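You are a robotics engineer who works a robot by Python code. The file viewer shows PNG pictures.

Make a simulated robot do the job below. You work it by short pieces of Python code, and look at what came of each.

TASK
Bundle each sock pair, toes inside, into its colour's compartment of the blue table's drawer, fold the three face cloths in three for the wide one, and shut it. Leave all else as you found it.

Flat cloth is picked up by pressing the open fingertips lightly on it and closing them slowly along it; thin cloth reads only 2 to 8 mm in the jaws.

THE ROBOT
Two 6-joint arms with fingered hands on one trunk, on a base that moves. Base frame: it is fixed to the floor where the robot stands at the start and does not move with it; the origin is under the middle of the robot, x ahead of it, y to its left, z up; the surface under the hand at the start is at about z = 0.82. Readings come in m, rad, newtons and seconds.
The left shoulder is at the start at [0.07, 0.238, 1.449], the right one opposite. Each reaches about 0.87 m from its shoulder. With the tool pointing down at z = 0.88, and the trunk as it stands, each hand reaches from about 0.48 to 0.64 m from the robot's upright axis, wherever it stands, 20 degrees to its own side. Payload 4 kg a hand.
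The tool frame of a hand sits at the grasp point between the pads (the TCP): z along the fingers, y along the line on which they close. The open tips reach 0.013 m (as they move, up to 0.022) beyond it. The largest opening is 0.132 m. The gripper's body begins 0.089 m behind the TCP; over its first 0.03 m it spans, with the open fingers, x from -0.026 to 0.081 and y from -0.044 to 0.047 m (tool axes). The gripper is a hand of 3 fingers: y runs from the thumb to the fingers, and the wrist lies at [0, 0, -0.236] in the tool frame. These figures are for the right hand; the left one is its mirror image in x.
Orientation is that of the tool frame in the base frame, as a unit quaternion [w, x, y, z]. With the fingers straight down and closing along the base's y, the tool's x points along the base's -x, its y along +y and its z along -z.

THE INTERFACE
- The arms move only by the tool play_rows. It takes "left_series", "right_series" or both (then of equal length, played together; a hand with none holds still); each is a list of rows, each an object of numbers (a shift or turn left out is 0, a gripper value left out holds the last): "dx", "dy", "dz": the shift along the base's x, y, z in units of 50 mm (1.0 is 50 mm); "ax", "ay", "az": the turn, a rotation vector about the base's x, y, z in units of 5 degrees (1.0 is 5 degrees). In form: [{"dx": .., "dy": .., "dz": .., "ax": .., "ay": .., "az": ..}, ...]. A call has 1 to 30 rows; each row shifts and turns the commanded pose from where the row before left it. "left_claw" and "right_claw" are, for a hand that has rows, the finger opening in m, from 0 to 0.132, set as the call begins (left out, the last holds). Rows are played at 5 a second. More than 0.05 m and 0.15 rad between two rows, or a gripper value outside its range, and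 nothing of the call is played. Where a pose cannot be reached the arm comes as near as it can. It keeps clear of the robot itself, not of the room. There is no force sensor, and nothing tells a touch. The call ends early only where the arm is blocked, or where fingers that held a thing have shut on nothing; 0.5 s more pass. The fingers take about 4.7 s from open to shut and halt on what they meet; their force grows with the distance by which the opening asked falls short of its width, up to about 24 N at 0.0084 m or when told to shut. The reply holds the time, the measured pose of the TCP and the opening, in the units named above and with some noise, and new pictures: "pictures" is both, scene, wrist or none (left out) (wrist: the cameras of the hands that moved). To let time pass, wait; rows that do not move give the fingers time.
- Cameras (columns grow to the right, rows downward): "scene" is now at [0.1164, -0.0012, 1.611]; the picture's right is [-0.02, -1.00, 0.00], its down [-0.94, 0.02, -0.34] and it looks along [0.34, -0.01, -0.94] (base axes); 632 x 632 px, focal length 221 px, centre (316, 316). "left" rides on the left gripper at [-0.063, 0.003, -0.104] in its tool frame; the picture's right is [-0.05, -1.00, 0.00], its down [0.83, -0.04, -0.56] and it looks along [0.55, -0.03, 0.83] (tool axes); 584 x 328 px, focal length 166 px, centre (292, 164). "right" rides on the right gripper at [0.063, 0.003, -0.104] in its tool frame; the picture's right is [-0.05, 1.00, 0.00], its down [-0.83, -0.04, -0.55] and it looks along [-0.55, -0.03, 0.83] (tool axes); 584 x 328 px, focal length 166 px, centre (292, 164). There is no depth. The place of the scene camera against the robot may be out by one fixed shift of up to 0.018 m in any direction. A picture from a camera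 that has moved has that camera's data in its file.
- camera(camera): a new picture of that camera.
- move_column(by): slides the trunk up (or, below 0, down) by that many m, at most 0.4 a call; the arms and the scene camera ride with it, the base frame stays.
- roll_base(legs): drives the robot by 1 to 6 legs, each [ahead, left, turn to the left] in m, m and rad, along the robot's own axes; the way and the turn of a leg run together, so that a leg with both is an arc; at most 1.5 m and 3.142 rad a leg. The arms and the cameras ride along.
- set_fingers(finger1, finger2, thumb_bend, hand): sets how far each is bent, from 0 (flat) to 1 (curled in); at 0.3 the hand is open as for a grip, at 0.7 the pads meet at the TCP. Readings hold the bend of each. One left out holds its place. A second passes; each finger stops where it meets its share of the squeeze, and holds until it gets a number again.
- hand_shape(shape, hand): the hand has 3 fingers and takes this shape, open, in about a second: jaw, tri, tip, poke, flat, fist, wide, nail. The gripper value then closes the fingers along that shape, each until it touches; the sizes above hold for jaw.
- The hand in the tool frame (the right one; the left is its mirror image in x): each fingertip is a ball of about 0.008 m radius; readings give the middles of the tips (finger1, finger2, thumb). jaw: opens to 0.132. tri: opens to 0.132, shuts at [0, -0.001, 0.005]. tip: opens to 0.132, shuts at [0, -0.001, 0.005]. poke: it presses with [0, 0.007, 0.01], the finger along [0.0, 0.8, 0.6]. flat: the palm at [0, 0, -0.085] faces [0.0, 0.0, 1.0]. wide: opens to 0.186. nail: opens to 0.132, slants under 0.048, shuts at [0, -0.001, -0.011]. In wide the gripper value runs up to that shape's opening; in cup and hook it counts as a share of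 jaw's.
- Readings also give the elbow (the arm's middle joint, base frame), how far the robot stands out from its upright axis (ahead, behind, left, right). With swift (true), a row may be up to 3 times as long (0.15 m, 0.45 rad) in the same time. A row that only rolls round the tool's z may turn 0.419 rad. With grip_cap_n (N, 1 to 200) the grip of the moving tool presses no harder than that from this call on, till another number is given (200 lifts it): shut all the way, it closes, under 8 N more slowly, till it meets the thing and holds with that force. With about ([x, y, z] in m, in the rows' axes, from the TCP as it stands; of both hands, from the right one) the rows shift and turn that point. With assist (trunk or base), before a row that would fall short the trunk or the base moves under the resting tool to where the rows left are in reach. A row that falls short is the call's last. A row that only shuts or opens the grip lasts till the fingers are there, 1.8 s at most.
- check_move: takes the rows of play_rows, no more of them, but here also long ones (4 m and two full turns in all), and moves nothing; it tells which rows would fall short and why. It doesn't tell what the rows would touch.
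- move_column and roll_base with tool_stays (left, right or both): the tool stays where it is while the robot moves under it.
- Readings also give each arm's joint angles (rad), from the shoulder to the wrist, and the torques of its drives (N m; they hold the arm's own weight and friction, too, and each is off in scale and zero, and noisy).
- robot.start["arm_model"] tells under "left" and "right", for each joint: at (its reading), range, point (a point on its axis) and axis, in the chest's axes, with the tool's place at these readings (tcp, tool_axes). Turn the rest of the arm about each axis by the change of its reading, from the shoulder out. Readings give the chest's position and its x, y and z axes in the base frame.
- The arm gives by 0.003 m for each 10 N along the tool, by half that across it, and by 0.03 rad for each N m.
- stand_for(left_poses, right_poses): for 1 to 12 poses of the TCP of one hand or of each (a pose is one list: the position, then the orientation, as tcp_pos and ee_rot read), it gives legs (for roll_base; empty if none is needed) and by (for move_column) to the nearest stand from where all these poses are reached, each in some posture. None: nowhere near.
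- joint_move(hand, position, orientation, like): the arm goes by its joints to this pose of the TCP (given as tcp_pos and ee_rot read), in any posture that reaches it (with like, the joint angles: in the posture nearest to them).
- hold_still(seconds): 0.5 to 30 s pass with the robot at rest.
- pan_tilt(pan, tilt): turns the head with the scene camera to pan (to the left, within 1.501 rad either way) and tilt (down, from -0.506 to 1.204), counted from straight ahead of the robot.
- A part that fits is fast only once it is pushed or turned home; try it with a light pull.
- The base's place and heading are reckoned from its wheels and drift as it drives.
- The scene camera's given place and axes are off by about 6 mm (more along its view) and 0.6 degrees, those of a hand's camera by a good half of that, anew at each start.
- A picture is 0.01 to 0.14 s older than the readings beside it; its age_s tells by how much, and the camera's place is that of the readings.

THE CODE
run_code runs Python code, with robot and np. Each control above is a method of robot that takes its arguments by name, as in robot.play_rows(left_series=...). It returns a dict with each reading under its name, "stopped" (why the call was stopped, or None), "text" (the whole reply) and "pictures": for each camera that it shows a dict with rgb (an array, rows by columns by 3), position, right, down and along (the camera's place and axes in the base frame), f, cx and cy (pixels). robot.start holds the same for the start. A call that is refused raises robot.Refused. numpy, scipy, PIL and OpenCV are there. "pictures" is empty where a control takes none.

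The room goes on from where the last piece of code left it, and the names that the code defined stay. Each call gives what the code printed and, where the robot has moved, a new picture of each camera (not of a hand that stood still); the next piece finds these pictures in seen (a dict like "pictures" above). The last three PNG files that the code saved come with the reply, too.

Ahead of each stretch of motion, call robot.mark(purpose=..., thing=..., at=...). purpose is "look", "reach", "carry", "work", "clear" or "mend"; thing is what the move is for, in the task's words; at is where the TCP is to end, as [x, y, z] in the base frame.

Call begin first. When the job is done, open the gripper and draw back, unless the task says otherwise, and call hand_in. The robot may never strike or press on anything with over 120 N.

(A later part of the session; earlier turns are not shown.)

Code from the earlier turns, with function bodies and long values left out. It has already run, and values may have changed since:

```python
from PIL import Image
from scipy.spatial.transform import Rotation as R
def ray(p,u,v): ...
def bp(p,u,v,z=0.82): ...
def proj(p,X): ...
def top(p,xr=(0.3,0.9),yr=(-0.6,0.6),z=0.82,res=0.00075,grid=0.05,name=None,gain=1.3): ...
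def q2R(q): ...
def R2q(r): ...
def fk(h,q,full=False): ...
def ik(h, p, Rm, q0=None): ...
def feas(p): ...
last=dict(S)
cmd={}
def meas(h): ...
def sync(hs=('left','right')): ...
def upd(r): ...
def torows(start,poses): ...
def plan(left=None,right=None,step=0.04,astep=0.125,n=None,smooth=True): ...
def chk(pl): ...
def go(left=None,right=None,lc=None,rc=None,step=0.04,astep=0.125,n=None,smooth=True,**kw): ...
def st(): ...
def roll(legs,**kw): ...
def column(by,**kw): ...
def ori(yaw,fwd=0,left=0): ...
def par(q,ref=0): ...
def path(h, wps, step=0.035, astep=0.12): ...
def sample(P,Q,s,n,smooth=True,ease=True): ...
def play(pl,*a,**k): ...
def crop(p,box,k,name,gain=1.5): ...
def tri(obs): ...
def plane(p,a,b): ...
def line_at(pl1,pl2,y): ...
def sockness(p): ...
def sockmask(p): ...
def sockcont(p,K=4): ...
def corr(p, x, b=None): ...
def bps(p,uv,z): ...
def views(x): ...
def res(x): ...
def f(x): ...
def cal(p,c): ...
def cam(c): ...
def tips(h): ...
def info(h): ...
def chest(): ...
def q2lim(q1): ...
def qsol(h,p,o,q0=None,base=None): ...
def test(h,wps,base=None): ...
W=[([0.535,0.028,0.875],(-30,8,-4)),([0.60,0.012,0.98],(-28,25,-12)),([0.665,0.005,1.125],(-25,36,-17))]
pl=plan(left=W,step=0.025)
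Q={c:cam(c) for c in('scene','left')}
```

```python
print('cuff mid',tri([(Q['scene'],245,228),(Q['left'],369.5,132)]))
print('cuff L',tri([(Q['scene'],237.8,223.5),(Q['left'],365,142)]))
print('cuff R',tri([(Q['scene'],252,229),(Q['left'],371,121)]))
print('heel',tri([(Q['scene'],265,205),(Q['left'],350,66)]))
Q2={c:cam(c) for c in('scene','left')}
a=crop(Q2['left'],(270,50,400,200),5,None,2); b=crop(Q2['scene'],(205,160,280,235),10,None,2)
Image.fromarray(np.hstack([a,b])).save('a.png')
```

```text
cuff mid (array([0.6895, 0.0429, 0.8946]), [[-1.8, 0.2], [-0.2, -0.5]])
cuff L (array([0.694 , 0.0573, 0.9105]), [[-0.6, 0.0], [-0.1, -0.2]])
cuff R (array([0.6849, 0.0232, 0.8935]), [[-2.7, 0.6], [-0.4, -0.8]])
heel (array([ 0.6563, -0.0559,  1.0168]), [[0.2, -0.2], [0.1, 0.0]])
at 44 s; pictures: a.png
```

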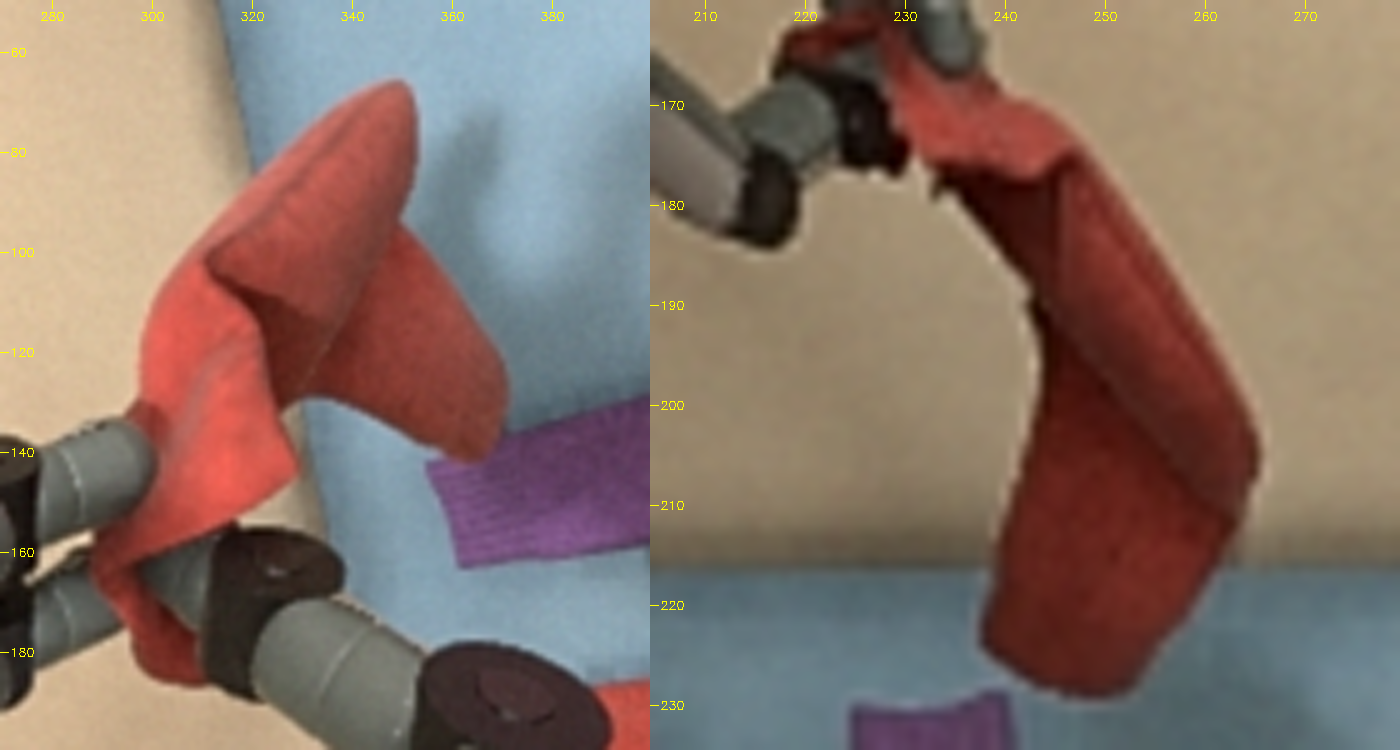

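```python
W=[([0.70,0.12,1.11],(-25,36,-15)),([0.738,0.211,1.075],(-23,34,-13))]
test('left',W)
robot.mark(purpose='carry',thing='red sock',at=[0.53,0.272,0.842])
go(left=W,step=0.022); st()
Q={c:cam(c) for c in('scene','left')}
a=crop(Q['left'],(270,50,440,200),5,None,2); b=crop(Q['scene'],(130,150,230,275),6,None,2)
Image.fromarray(np.hstack([a,b])).save('a.png')
```

```text
ok  [0.7  0.12 1.11] (-25, 36, -15) [ 0.58  0.45  0.    1.82  0.7  -1.7  -0.21] 0.0
ok  [0.738 0.211 1.075] (-23, 34, -13) [ 0.66  0.56  0.    1.48  0.78 -1.56 -0.39] 0.0
left tcp [0.7386 0.2115 1.0738] err mm [ 0.6  0.5 -1.2] rot err 0.005 w 0.0 q [0.654, 0.567, 0.0, 1.492, 0.78, -1.566, -0.386]
right tcp [ 0.4938 -0.4953  0.9494] err mm [0.2 0.8 0.1] rot err 0.0 w 0.06 q [-0.504, 0.911, 0.0, 2.436, 0.318, -1.119, -0.836]
base [0.071, -0.181, 0.003] chest [0.0756, -0.1792, 1.3088] t 47.0
at 48 s; pictures: scene, left, a.png
```

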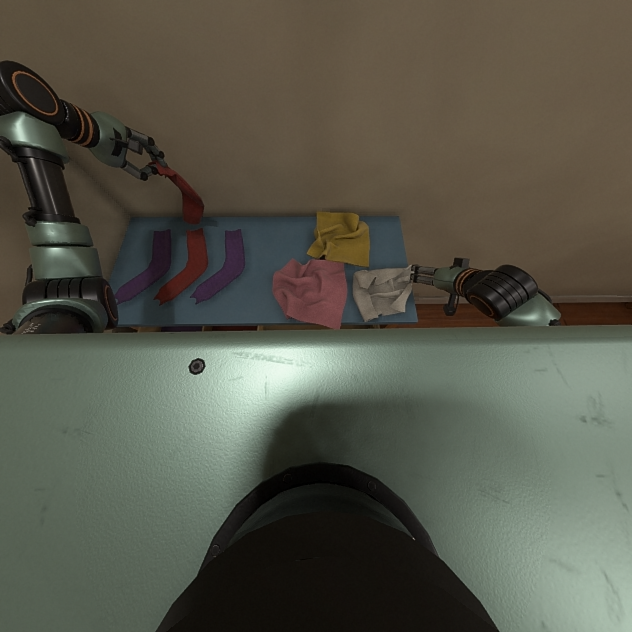

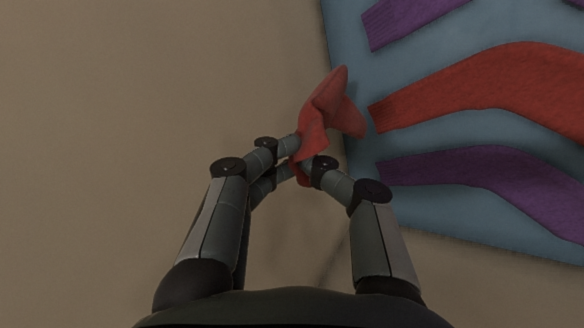

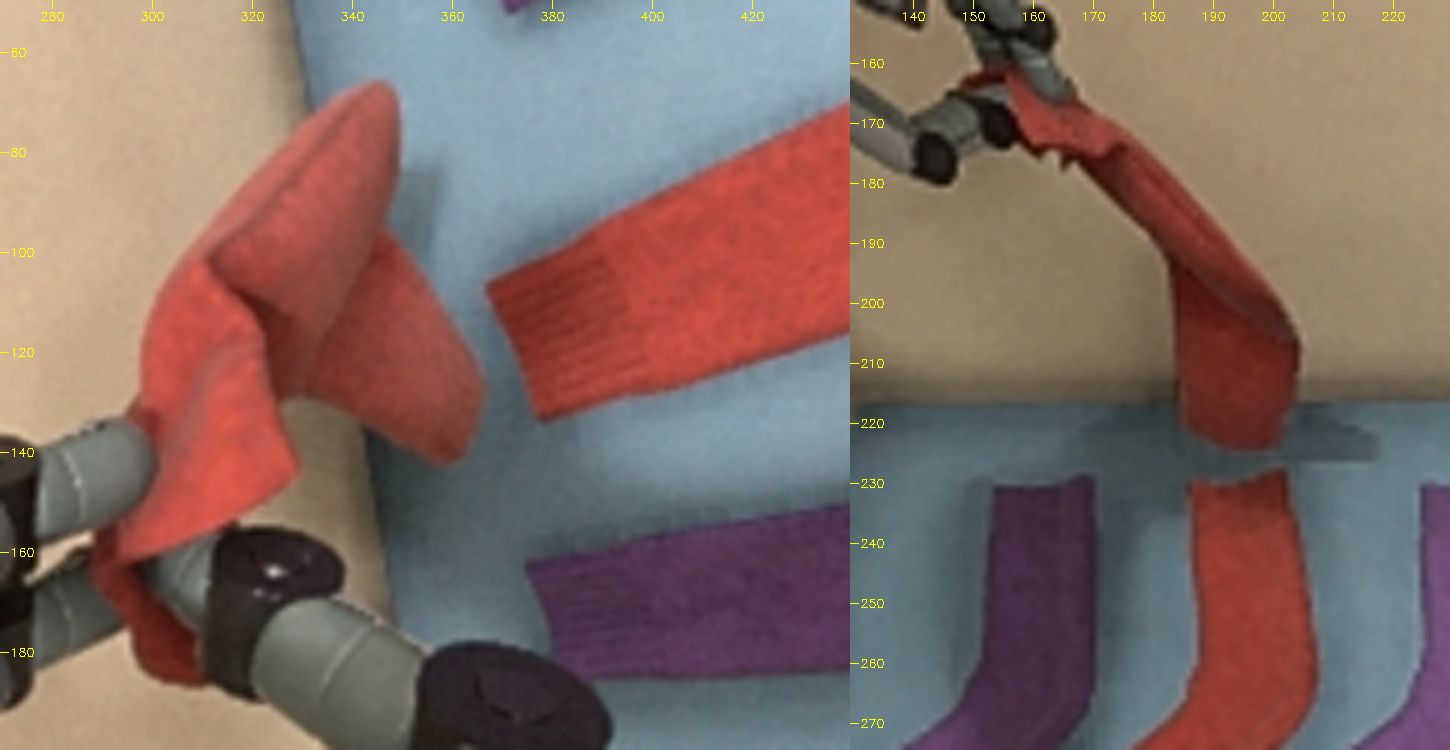

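```python
print('cuff mid',tri([(Q['scene'],194,223.5),(Q['left'],364.5,133)]))
W=[([0.722,0.212,1.045],(-23,32,-12)),([0.625,0.222,0.95],(-26,18,-8))]
test('left',W)
go(left=W,step=0.018); st()
Q={c:cam(c) for c in('scene','left')}
a=crop(Q['left'],(180,30,440,220),4,'a.png',2); b=crop(Q['scene'],(120,190,260,320),6,'b.png',2)
```

```text
cuff mid (array([0.7664, 0.2663, 0.8268]), [[-4.9, 1.8], [-0.8, -1.0]])
ok  [0.722 0.212 1.045] (-23, 32, -12) [ 0.58  0.57  0.    1.52  0.77 -1.55 -0.38] 0.0
ok  [0.625 0.222 0.95 ] (-26, 18, -8) [ 0.32  0.64  0.    1.65  0.78 -1.64 -0.38] 0.0
left tcp [0.6253 0.2217 0.9489] err mm [ 0.3 -0.3 -1.1] rot err 0.002 w 0.0 q [0.314, 0.648, 0.0, 1.663, 0.787, -1.632, -0.37]
right tcp [ 0.4937 -0.4954  0.9494] err mm [0.1 0.7 0.1] rot err 0.0 w 0.06 q [-0.503, 0.909, 0.0, 2.435, 0.318, -1.121, -0.838]
base [0.071, -0.181, 0.003] chest [0.0751, -0.1792, 1.3088] t 52.4
at 53 s; pictures: scene, left, a.png, b.png
```

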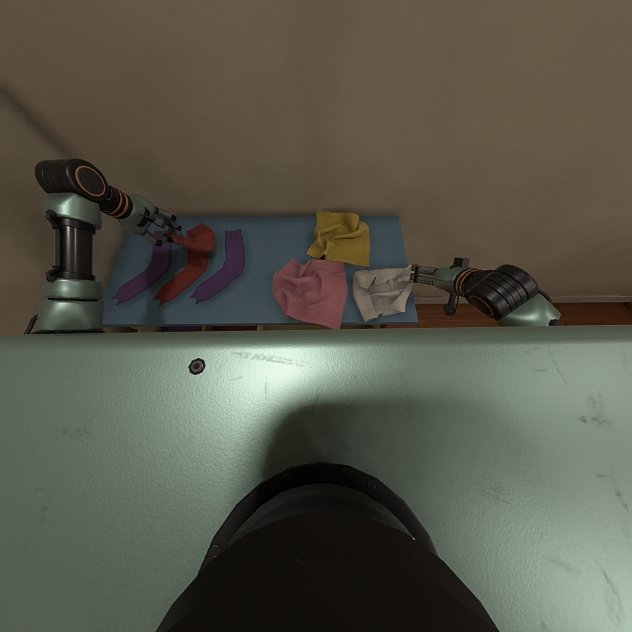

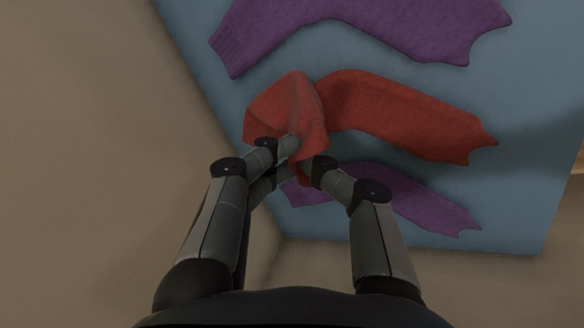

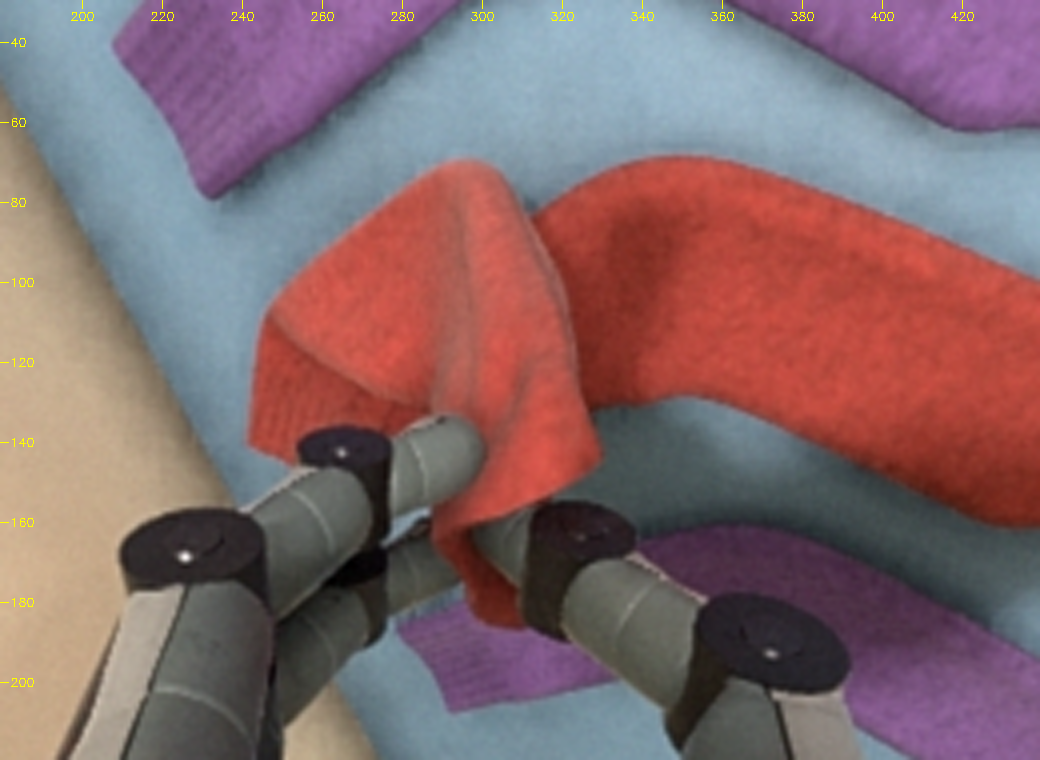

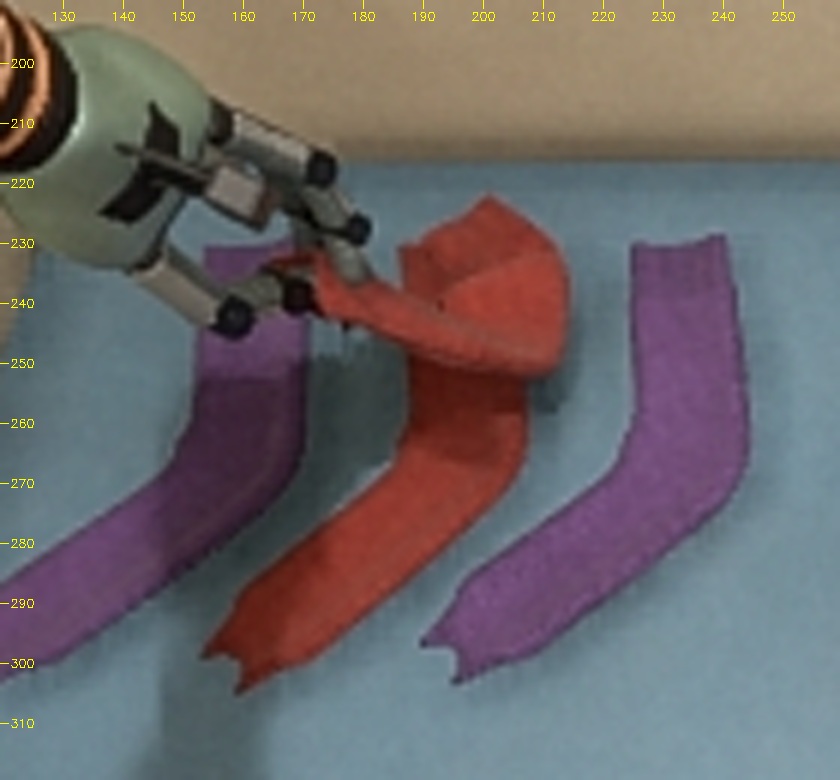

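```python
W=[([0.575,0.252,0.90],(-29,8,-4)),([0.532,0.274,0.855],(-30,0,0))]
test('left',W)
go(left=W,step=0.016); st()
Q={c:cam(c) for c in('scene','left')}
top(Q['left'],xr=(0.42,0.82),yr=(0.1,0.45),z=0.826,res=0.0005,name='a.png'); b=crop(Q['scene'],(120,190,260,320),6,'b.png',2)
```

```text
ok  [0.575 0.252 0.9  ] (-29, 8, -4) [ 0.25  0.66  0.    1.6   0.73 -1.7  -0.48] 0.0
ok  [0.532 0.274 0.855] (-30, 0, 0) [ 0.19  0.64  0.    1.55  0.64 -1.74 -0.54] 0.0
left tcp [0.5329 0.2744 0.8538] err mm [ 0.9  0.4 -1.2] rot err 0.003 w 0.0 q [0.18, 0.644, 0.0, 1.555, 0.641, -1.737, -0.539]
right tcp [ 0.4937 -0.4954  0.9495] err mm [0.1 0.7 0.2] rot err 0.0 w 0.06 q [-0.503, 0.909, 0.0, 2.435, 0.319, -1.121, -0.84]
base [0.071, -0.181, 0.003] chest [0.0748, -0.1791, 1.3088] t 55.0
at 55 s; pictures: scene, left, a.png, b.png
```

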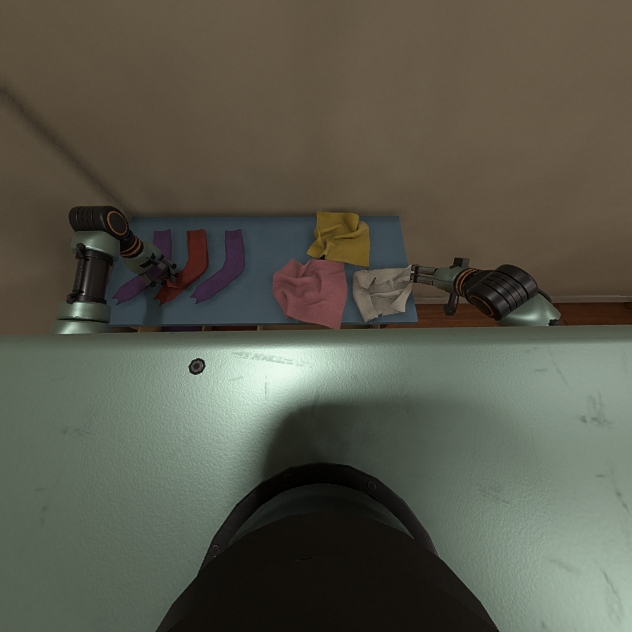

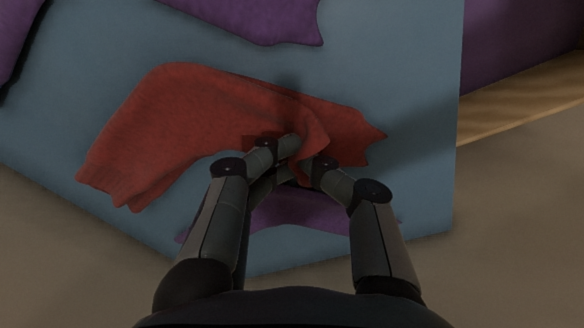

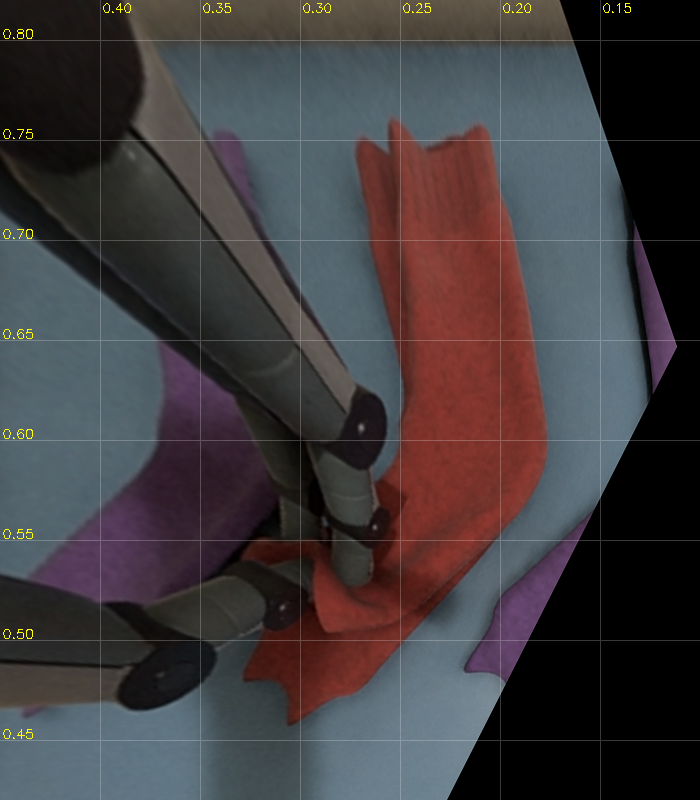

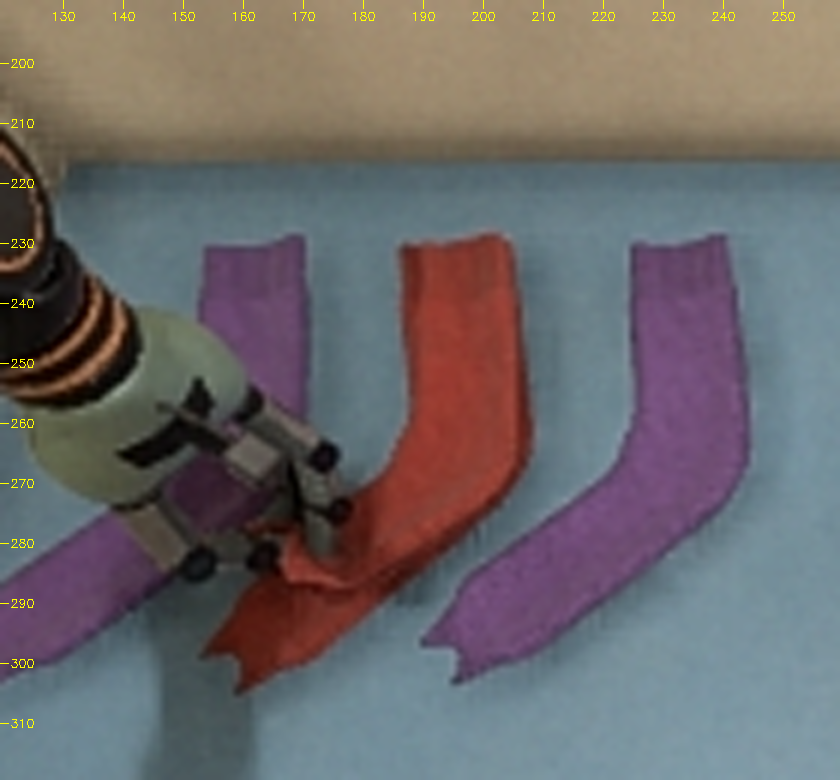

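```python
go(left=[([0.529,0.273,0.843],None)],n=2); info('left')
robot.mark(purpose='clear',thing='red sock',at=[0.505,0.29,0.87])
go(left=[([0.510,0.284,0.843],None)],lc=0.046,n=8); info('left')
Q={c:cam(c) for c in('scene','left')}
crop(Q['left'],(150,60,450,240),4,'a.png',2); b=crop(Q['scene'],(120,190,260,320),6,'b.png',2)
```

```text
left cmd z 0.8430 err mm [ 1.1  0.8 -0.7] w 0.0 tq [8.41, 8.73, -0.64, 4.67, 0.01, 0.02, 0.0] tipz [0.8373 0.837  0.8386] bend [0.72, 0.71, 0.7]
left cmd z 0.8430 err mm [ 0.6  0.3 -0.4] w 0.0464 tq [6.97, 10.41, -0.39, 4.94, 0.13, 0.11, 0.09] tipz [0.837  0.8381 0.8385] bend [0.56, 0.56, 0.56]
at 58 s; pictures: scene, left, a.png, b.png
```

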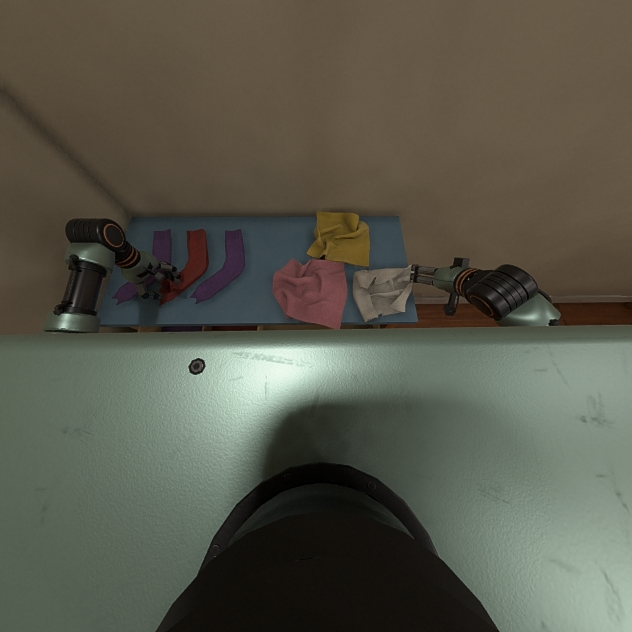

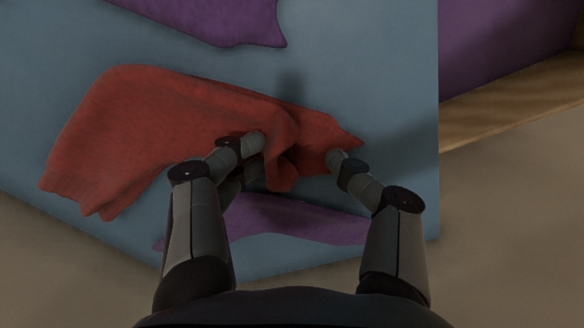

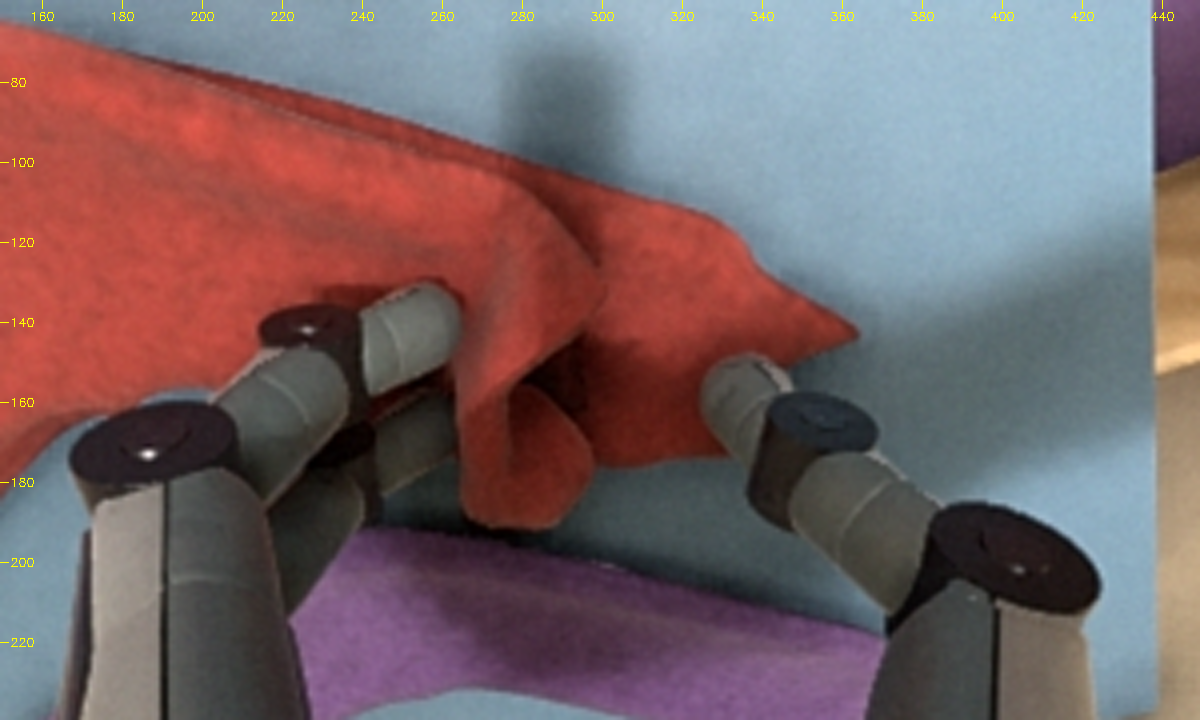

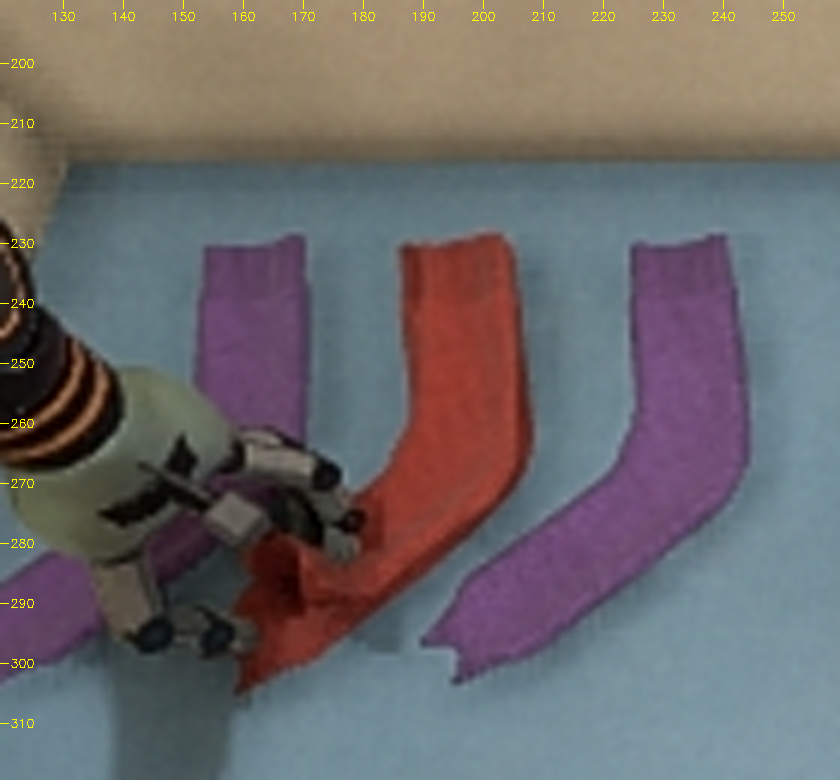

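```python
robot.mark(purpose='reach',thing='red sock pair toes',at=[0.529,0.272,0.837])
go(left=[([0.510,0.282,0.8355],(-33,2.5,-1.5))],n=3); info('left')
d=np.array([np.cos(np.radians(-33)),np.sin(np.radians(-33)),0])
go(left=[(np.array([0.510,0.282,0.837])+d*0.021,None)],lc=0.0,n=8); info('left'); print(last['left_fingertips'])
Q={c:cam(c) for c in('scene','left')}
crop(Q['left'],(150,60,450,240),4,'a.png',2); b=crop(Q['scene'],(120,190,260,320),6,'b.png',2)
```

```text
left cmd z 0.8355 err mm [0.7 0.6 1. ] w 0.0464 tq [6.19, 8.35, -0.53, 3.48, 0.12, 0.07, -0.01] tipz [0.8323 0.8335 0.8318] bend [0.56, 0.56, 0.56]
left cmd z 0.8370 err mm [0.8 0.4 0.8] w 0.0 tq [5.9, 8.27, -0.49, 3.36, 0.0, -0.17, 0.05] tipz [0.8327 0.8313 0.8311] bend [0.69, 0.7, 0.7]
[[-0.0124, 0.008, 0.0055], [0.0123, 0.0076, 0.0069], [0.0007, -0.0125, 0.0061]]
at 62 s; pictures: scene, left, a.png, b.png
```

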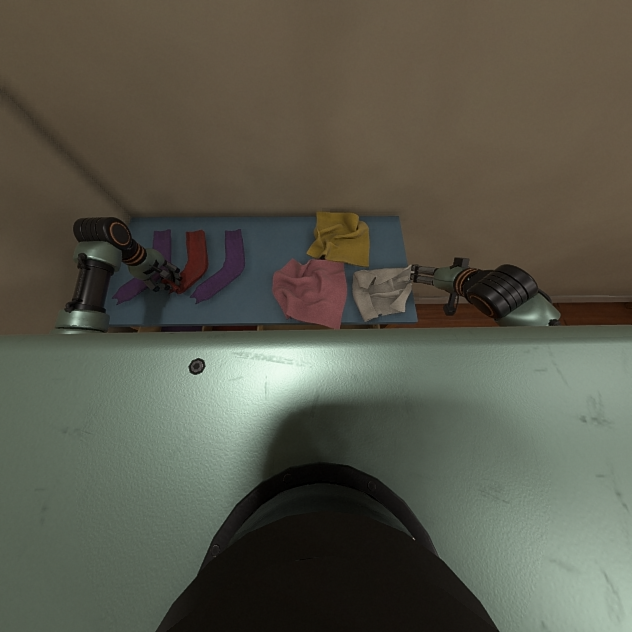

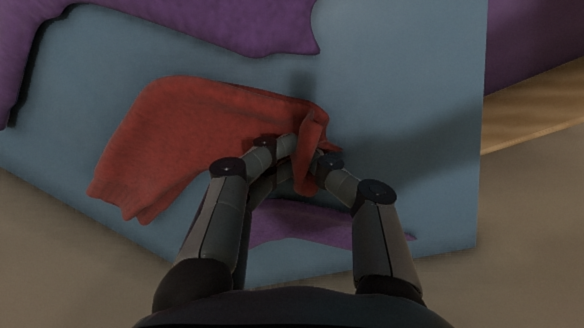

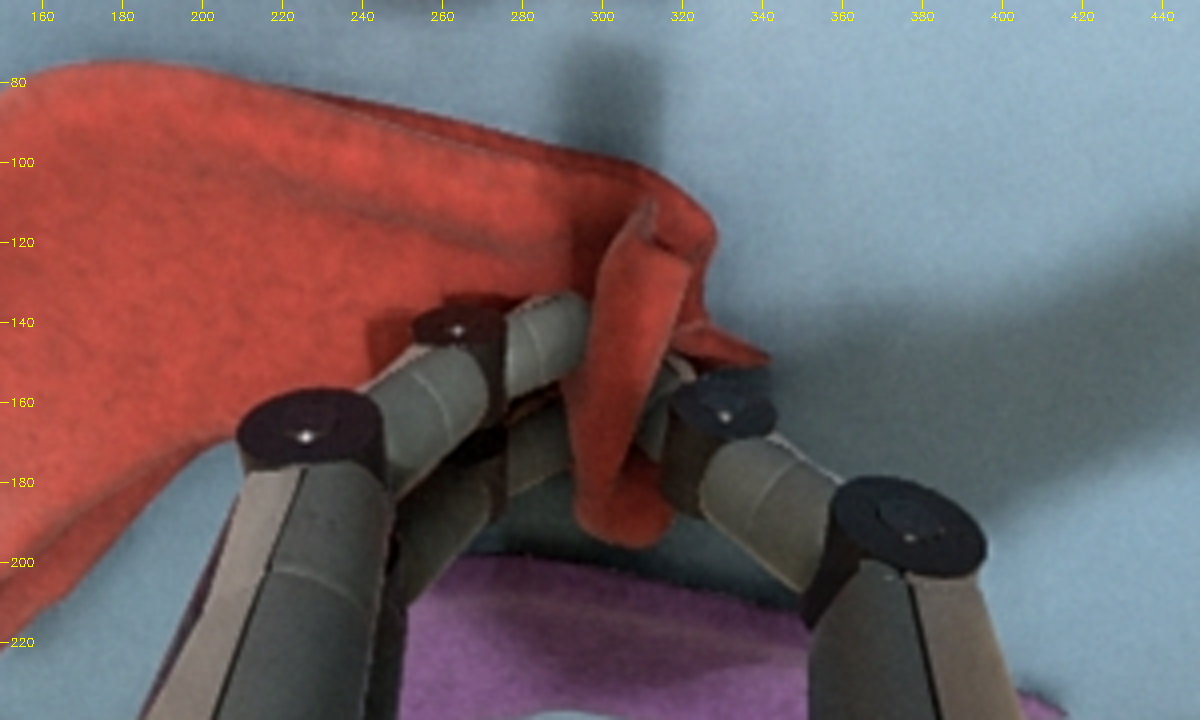

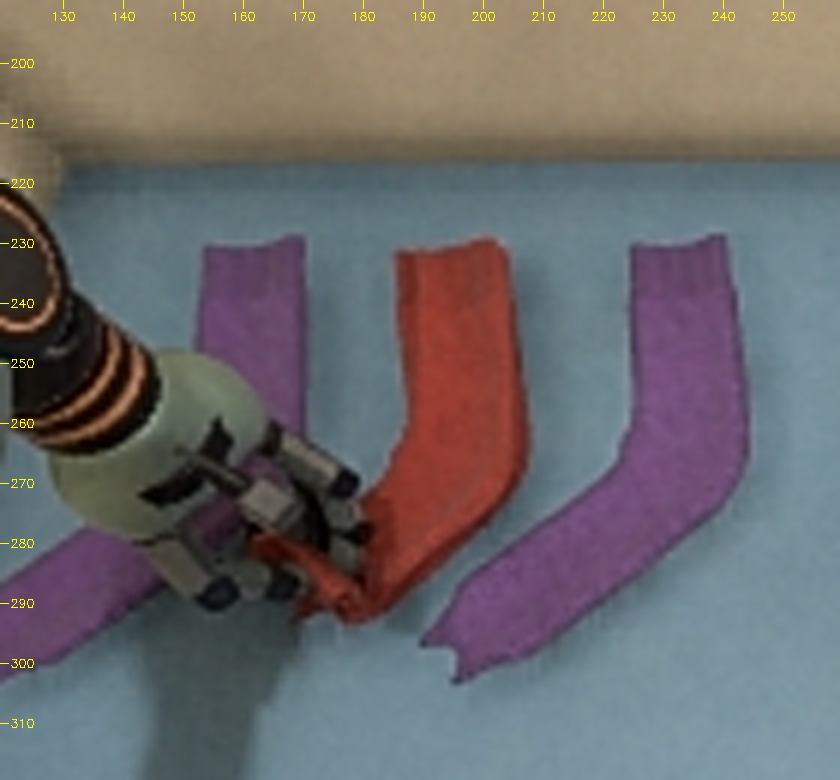

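```python
def lean(yaw,a): return (yaw,a*np.cos(np.radians(yaw)),a*np.sin(np.radians(yaw)))
def dirv(a): return np.array([np.cos(np.radians(a)),np.sin(np.radians(a)),0])
p=cmd['left'][0].copy(); d=dirv(-37); Z=np.array([0,0,1.])
W=[(p+d*0.012+Z*0.03,lean(-34,-5)),(p+d*0.05+Z*0.058,lean(-36,-20)),(p+d*0.082+Z*0.04,lean(-37,-30)),(p+d*0.078+Z*0.016,lean(-37,-30))]
test('left',W)
robot.mark(purpose='work',thing='red sock pair',at=W[-1][0].tolist())
go(left=W,step=0.013,astep=0.09); info('left')
Q={c:cam(c) for c in('scene','left')}
crop(Q['left'],(150,60,450,240),4,'a.png',2); b=crop(Q['scene'],(120,190,260,320),6,'b.png',2)
```

```text
ok  [0.537 0.263 0.867] (-34, np.float64(-4.145187862775208), np.float64(2.7959645173537346)) [ 0.27  0.55  0.    1.52  0.49 -1.87 -0.64] 0.0
NO  [0.568 0.24  0.895] (-36, np.float64(-16.18033988749895), np.float64(11.755705045849464)) [ 0.54  0.31  0.    1.25  0.01 -2.01 -0.82] 0.0193
ok  [0.593 0.221 0.877] (-37, np.float64(-23.959065301418786), np.float64(18.05445069456145)) [ 0.73  0.17  0.    0.89 -0.26 -1.99 -0.85] 0.0
ok  [0.59  0.224 0.853] (-37, np.float64(-23.959065301418786), np.float64(18.05445069456145)) [ 0.72  0.17  0.    0.82 -0.25 -1.92 -0.83] 0.0
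CHECK: left hand would fall short: row 6, 7 (row 6: joint 5 at its end (1 is at the shoulder); short by 0.014 m and 0.07 rad; another posture of the arm reaches the last pose; with assist the robot looks for a place from which the rows are in reach)
Traceback (most recent call last):
  File "code32", line 8, in <module>
    go(left=W,step=0.013,astep=0.09); info('left')
    ~~^^^^^^^^^^^^^^^^^^^^^^^^^^^^^^
  File "code7", line 82, in go
    return play(plan(left,right,step,astep,n,smooth),lc,rc,**kw)
  File "code9", line 36, in play
    r=_play(pl,*a,**k)
  File "code7", line 68, in play
    if check and not chk(pl): raise RuntimeError('not in reach')
                              ^^^^^^^^^^^^^^^^^^^^^^^^^^^^^^^^^^
RuntimeError: not in reach
at 62 s; pictures: scene
```

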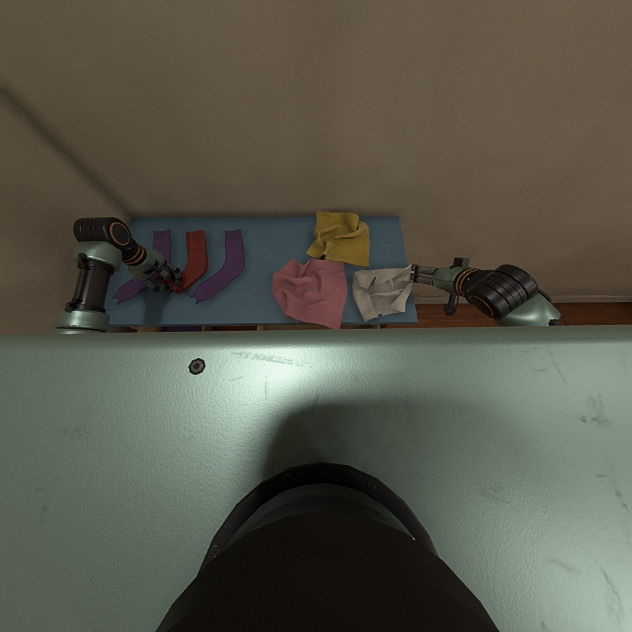

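```python
def lean(yaw,a): return (yaw,float(round(a*np.cos(np.radians(yaw)),2)),float(round(a*np.sin(np.radians(yaw)),2)))
W=[(p+d*0.012+Z*0.03,lean(-34,-2)),(p+d*0.052+Z*0.055,lean(-36,-10)),(p+d*0.083+Z*0.038,lean(-37,-24)),(p+d*0.078+Z*0.016,lean(-37,-30))]
test('left',W)
robot.mark(purpose='work',thing='red sock pair',at=W[-1][0].tolist())
go(left=W,step=0.013,astep=0.09); info('left')
Q={c:cam(c) for c in('scene','left')}
crop(Q['left'],(150,60,450,240),4,'a.png',2); b=crop(Q['scene'],(120,190,260,320),6,'b.png',2)
```

```text
ok  [0.537 0.263 0.867] (-34, -1.66, 1.12) [ 0.24  0.59  0.    1.55  0.57 -1.82 -0.61] 0.0
ok  [0.569 0.239 0.892] (-36, -8.09, 5.88) [ 0.45  0.4   0.    1.42  0.25 -2.01 -0.74] 0.0001
ok  [0.594 0.221 0.875] (-37, -19.17, 14.44) [ 0.66  0.2   0.    1.03 -0.15 -1.99 -0.84] 0.0
ok  [0.59  0.224 0.853] (-37, -23.96, 18.05) [ 0.72  0.17  0.    0.82 -0.25 -1.92 -0.83] 0.0
CHECK: left hand would fall short: row 8 (row 8: joint 5 at its end (1 is at the shoulder); short by 0.01 m and 0.07 rad; another posture of the arm reaches the last pose; with assist the robot looks for a place from which the rows are in reach)
Traceback (most recent call last):
  File "code33", line 6, in <module>
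    go(left=W,step=0.013,astep=0.09); info('left')
    ~~^^^^^^^^^^^^^^^^^^^^^^^^^^^^^^
  File "code7", line 82, in go
    return play(plan(left,right,step,astep,n,smooth),lc,rc,**kw)
  File "code9", line 36, in play
    r=_play(pl,*a,**k)
  File "code7", line 68, in play
    if check and not chk(pl): raise RuntimeError('not in reach')
                              ^^^^^^^^^^^^^^^^^^^^^^^^^^^^^^^^^^
RuntimeError: not in reach
at 62 s; pictures: scene
```

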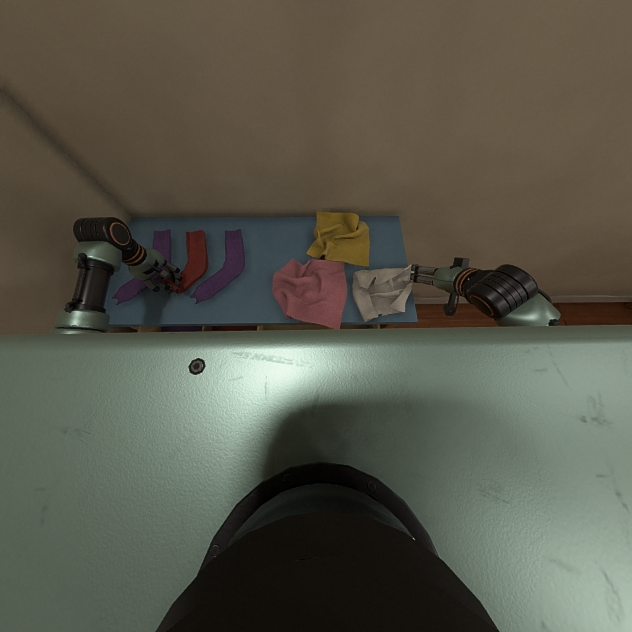

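```python
W=[(p+d*0.012+Z*0.028,lean(-34,0)),(p+d*0.052+Z*0.05,lean(-36,-5)),(p+d*0.084+Z*0.034,lean(-37,-19)),(p+d*0.079+Z*0.016,lean(-37,-30))]
test('left',W)
robot.mark(purpose='work',thing='red sock pair',at=W[-1][0].tolist())
go(left=W,step=0.013,astep=0.09); info('left')
Q={c:cam(c) for c in('scene','left')}
crop(Q['left'],(150,60,450,240),4,'a.png',2); b=crop(Q['scene'],(120,190,260,320),6,'b.png',2)
```

```text
ok  [0.537 0.263 0.865] (-34, 0.0, -0.0) [ 0.21  0.62  0.    1.56  0.62 -1.78 -0.6 ] 0.0
ok  [0.569 0.239 0.887] (-36, -4.05, 2.94) [ 0.39  0.45  0.    1.47  0.38 -1.94 -0.7 ] 0.0
ok  [0.595 0.22  0.871] (-37, -15.17, 11.43) [ 0.61  0.24  0.    1.12 -0.05 -1.97 -0.82] 0.0
ok  [0.591 0.223 0.853] (-37, -23.96, 18.05) [ 0.73  0.16  0.    0.81 -0.25 -1.92 -0.83] 0.0
left cmd z 0.8530 err mm [ 0.9  0.4 -0.2] w 0.0 tq [14.18, 2.67, -0.64, 5.84, -0.21, -0.38, 0.06] tipz [0.8463 0.8466 0.8541] bend [0.71, 0.71, 0.69]
at 65 s; pictures: scene, left, a.png, b.png
```

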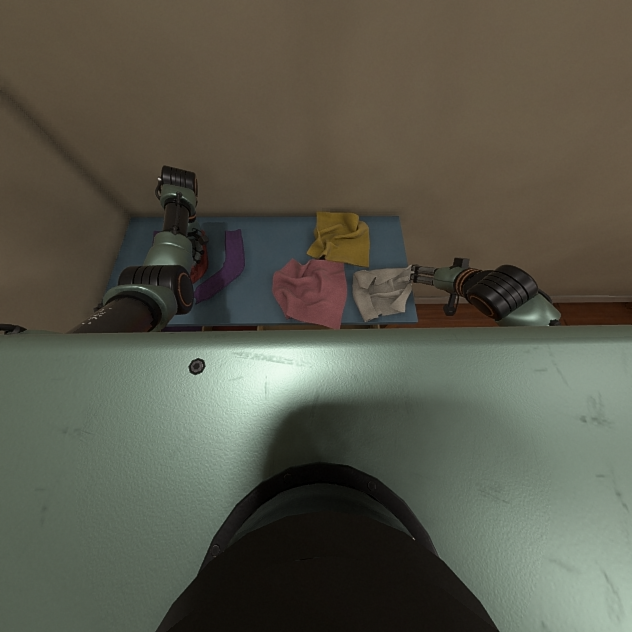

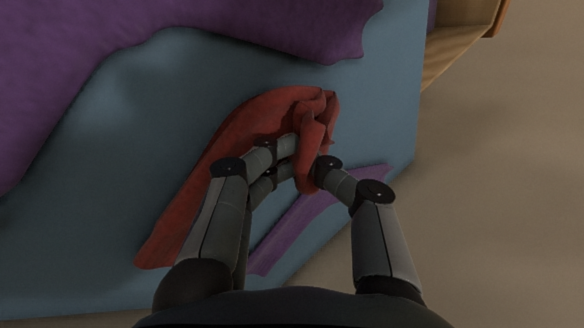

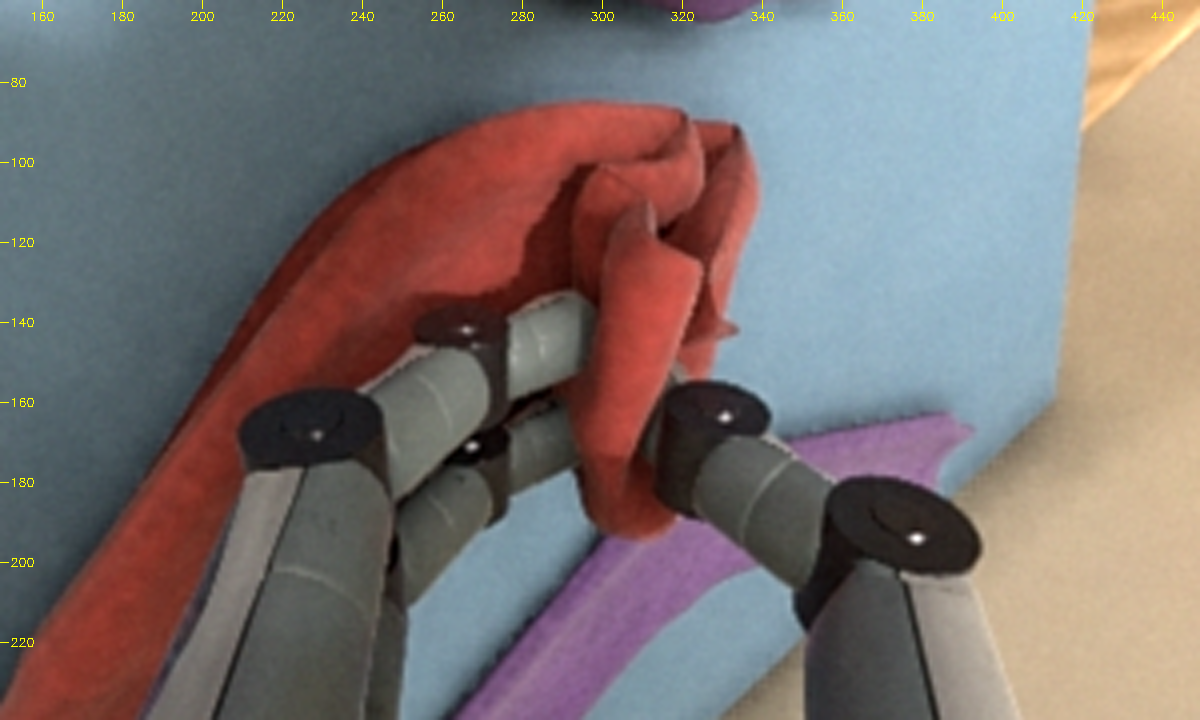

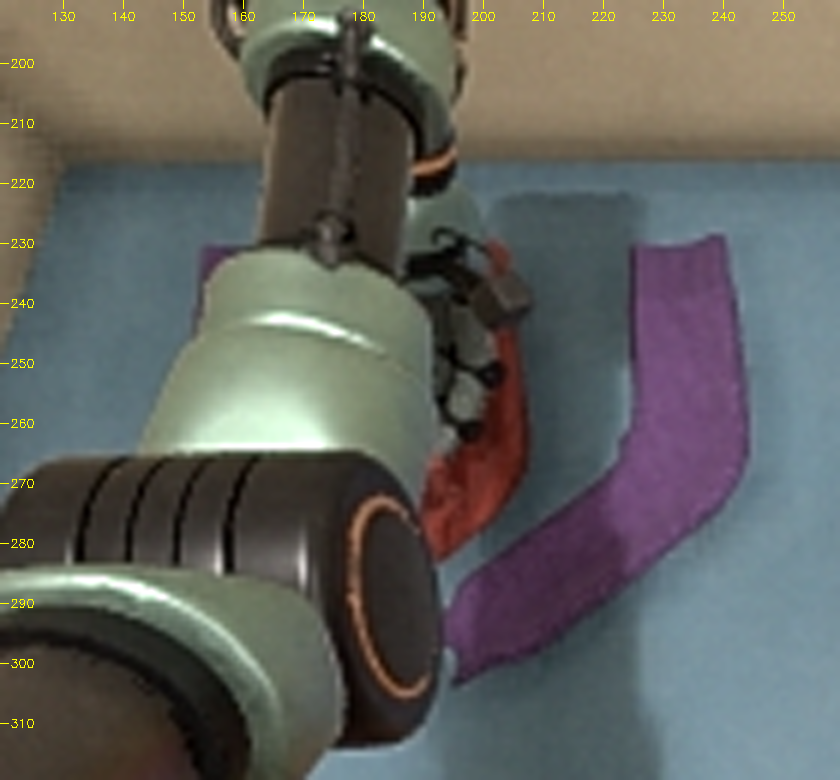

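```python
print(bp(Q['left'],336,95,0.828),bp(Q['left'],320,90,0.832))
p=cmd['left'][0].copy(); d=dirv(-30)
W=[(p+d*0.012+Z*-0.002,lean(-35,-14)),(p+d*0.035+Z*-0.003,lean(-30,-8)),(p+d*0.035+dirv(-10)*0.035+Z*-0.002,lean(-20,-3))]
test('left',W)
go(left=W,lc=0.03,n=12); info('left')
Q={c:cam(c) for c in('scene','left')}
crop(Q['left'],(200,40,500,220),4,'a.png',2); b=crop(Q['scene'],(120,190,260,320),6,'b.png',2)
```

```text
[0.5261 0.2249 0.828 ] [0.5404 0.2071 0.832 ]
ok  [0.601 0.217 0.851] (-35, -11.47, 8.03) [ 0.57  0.26  0.    1.13  0.05 -1.89 -0.77] 0.0
ok  [0.621 0.206 0.85 ] (-30, -6.93, 4.0) [ 0.58  0.27  0.    1.12  0.14 -1.82 -0.66] 0.0
ok  [0.655 0.199 0.851] (-20, -2.82, 1.03) [ 0.66  0.27  0.    1.    0.18 -1.72 -0.5 ] 0.0
left cmd z 0.8510 err mm [ 1.   0.7 -1. ] w 0.0312 tq [14.14, 3.81, -0.77, 6.26, -0.04, 0.05, 0.08] tipz [0.8438 0.843  0.847 ] bend [0.61, 0.61, 0.61]
at 68 s; pictures: scene, left, a.png, b.png
```

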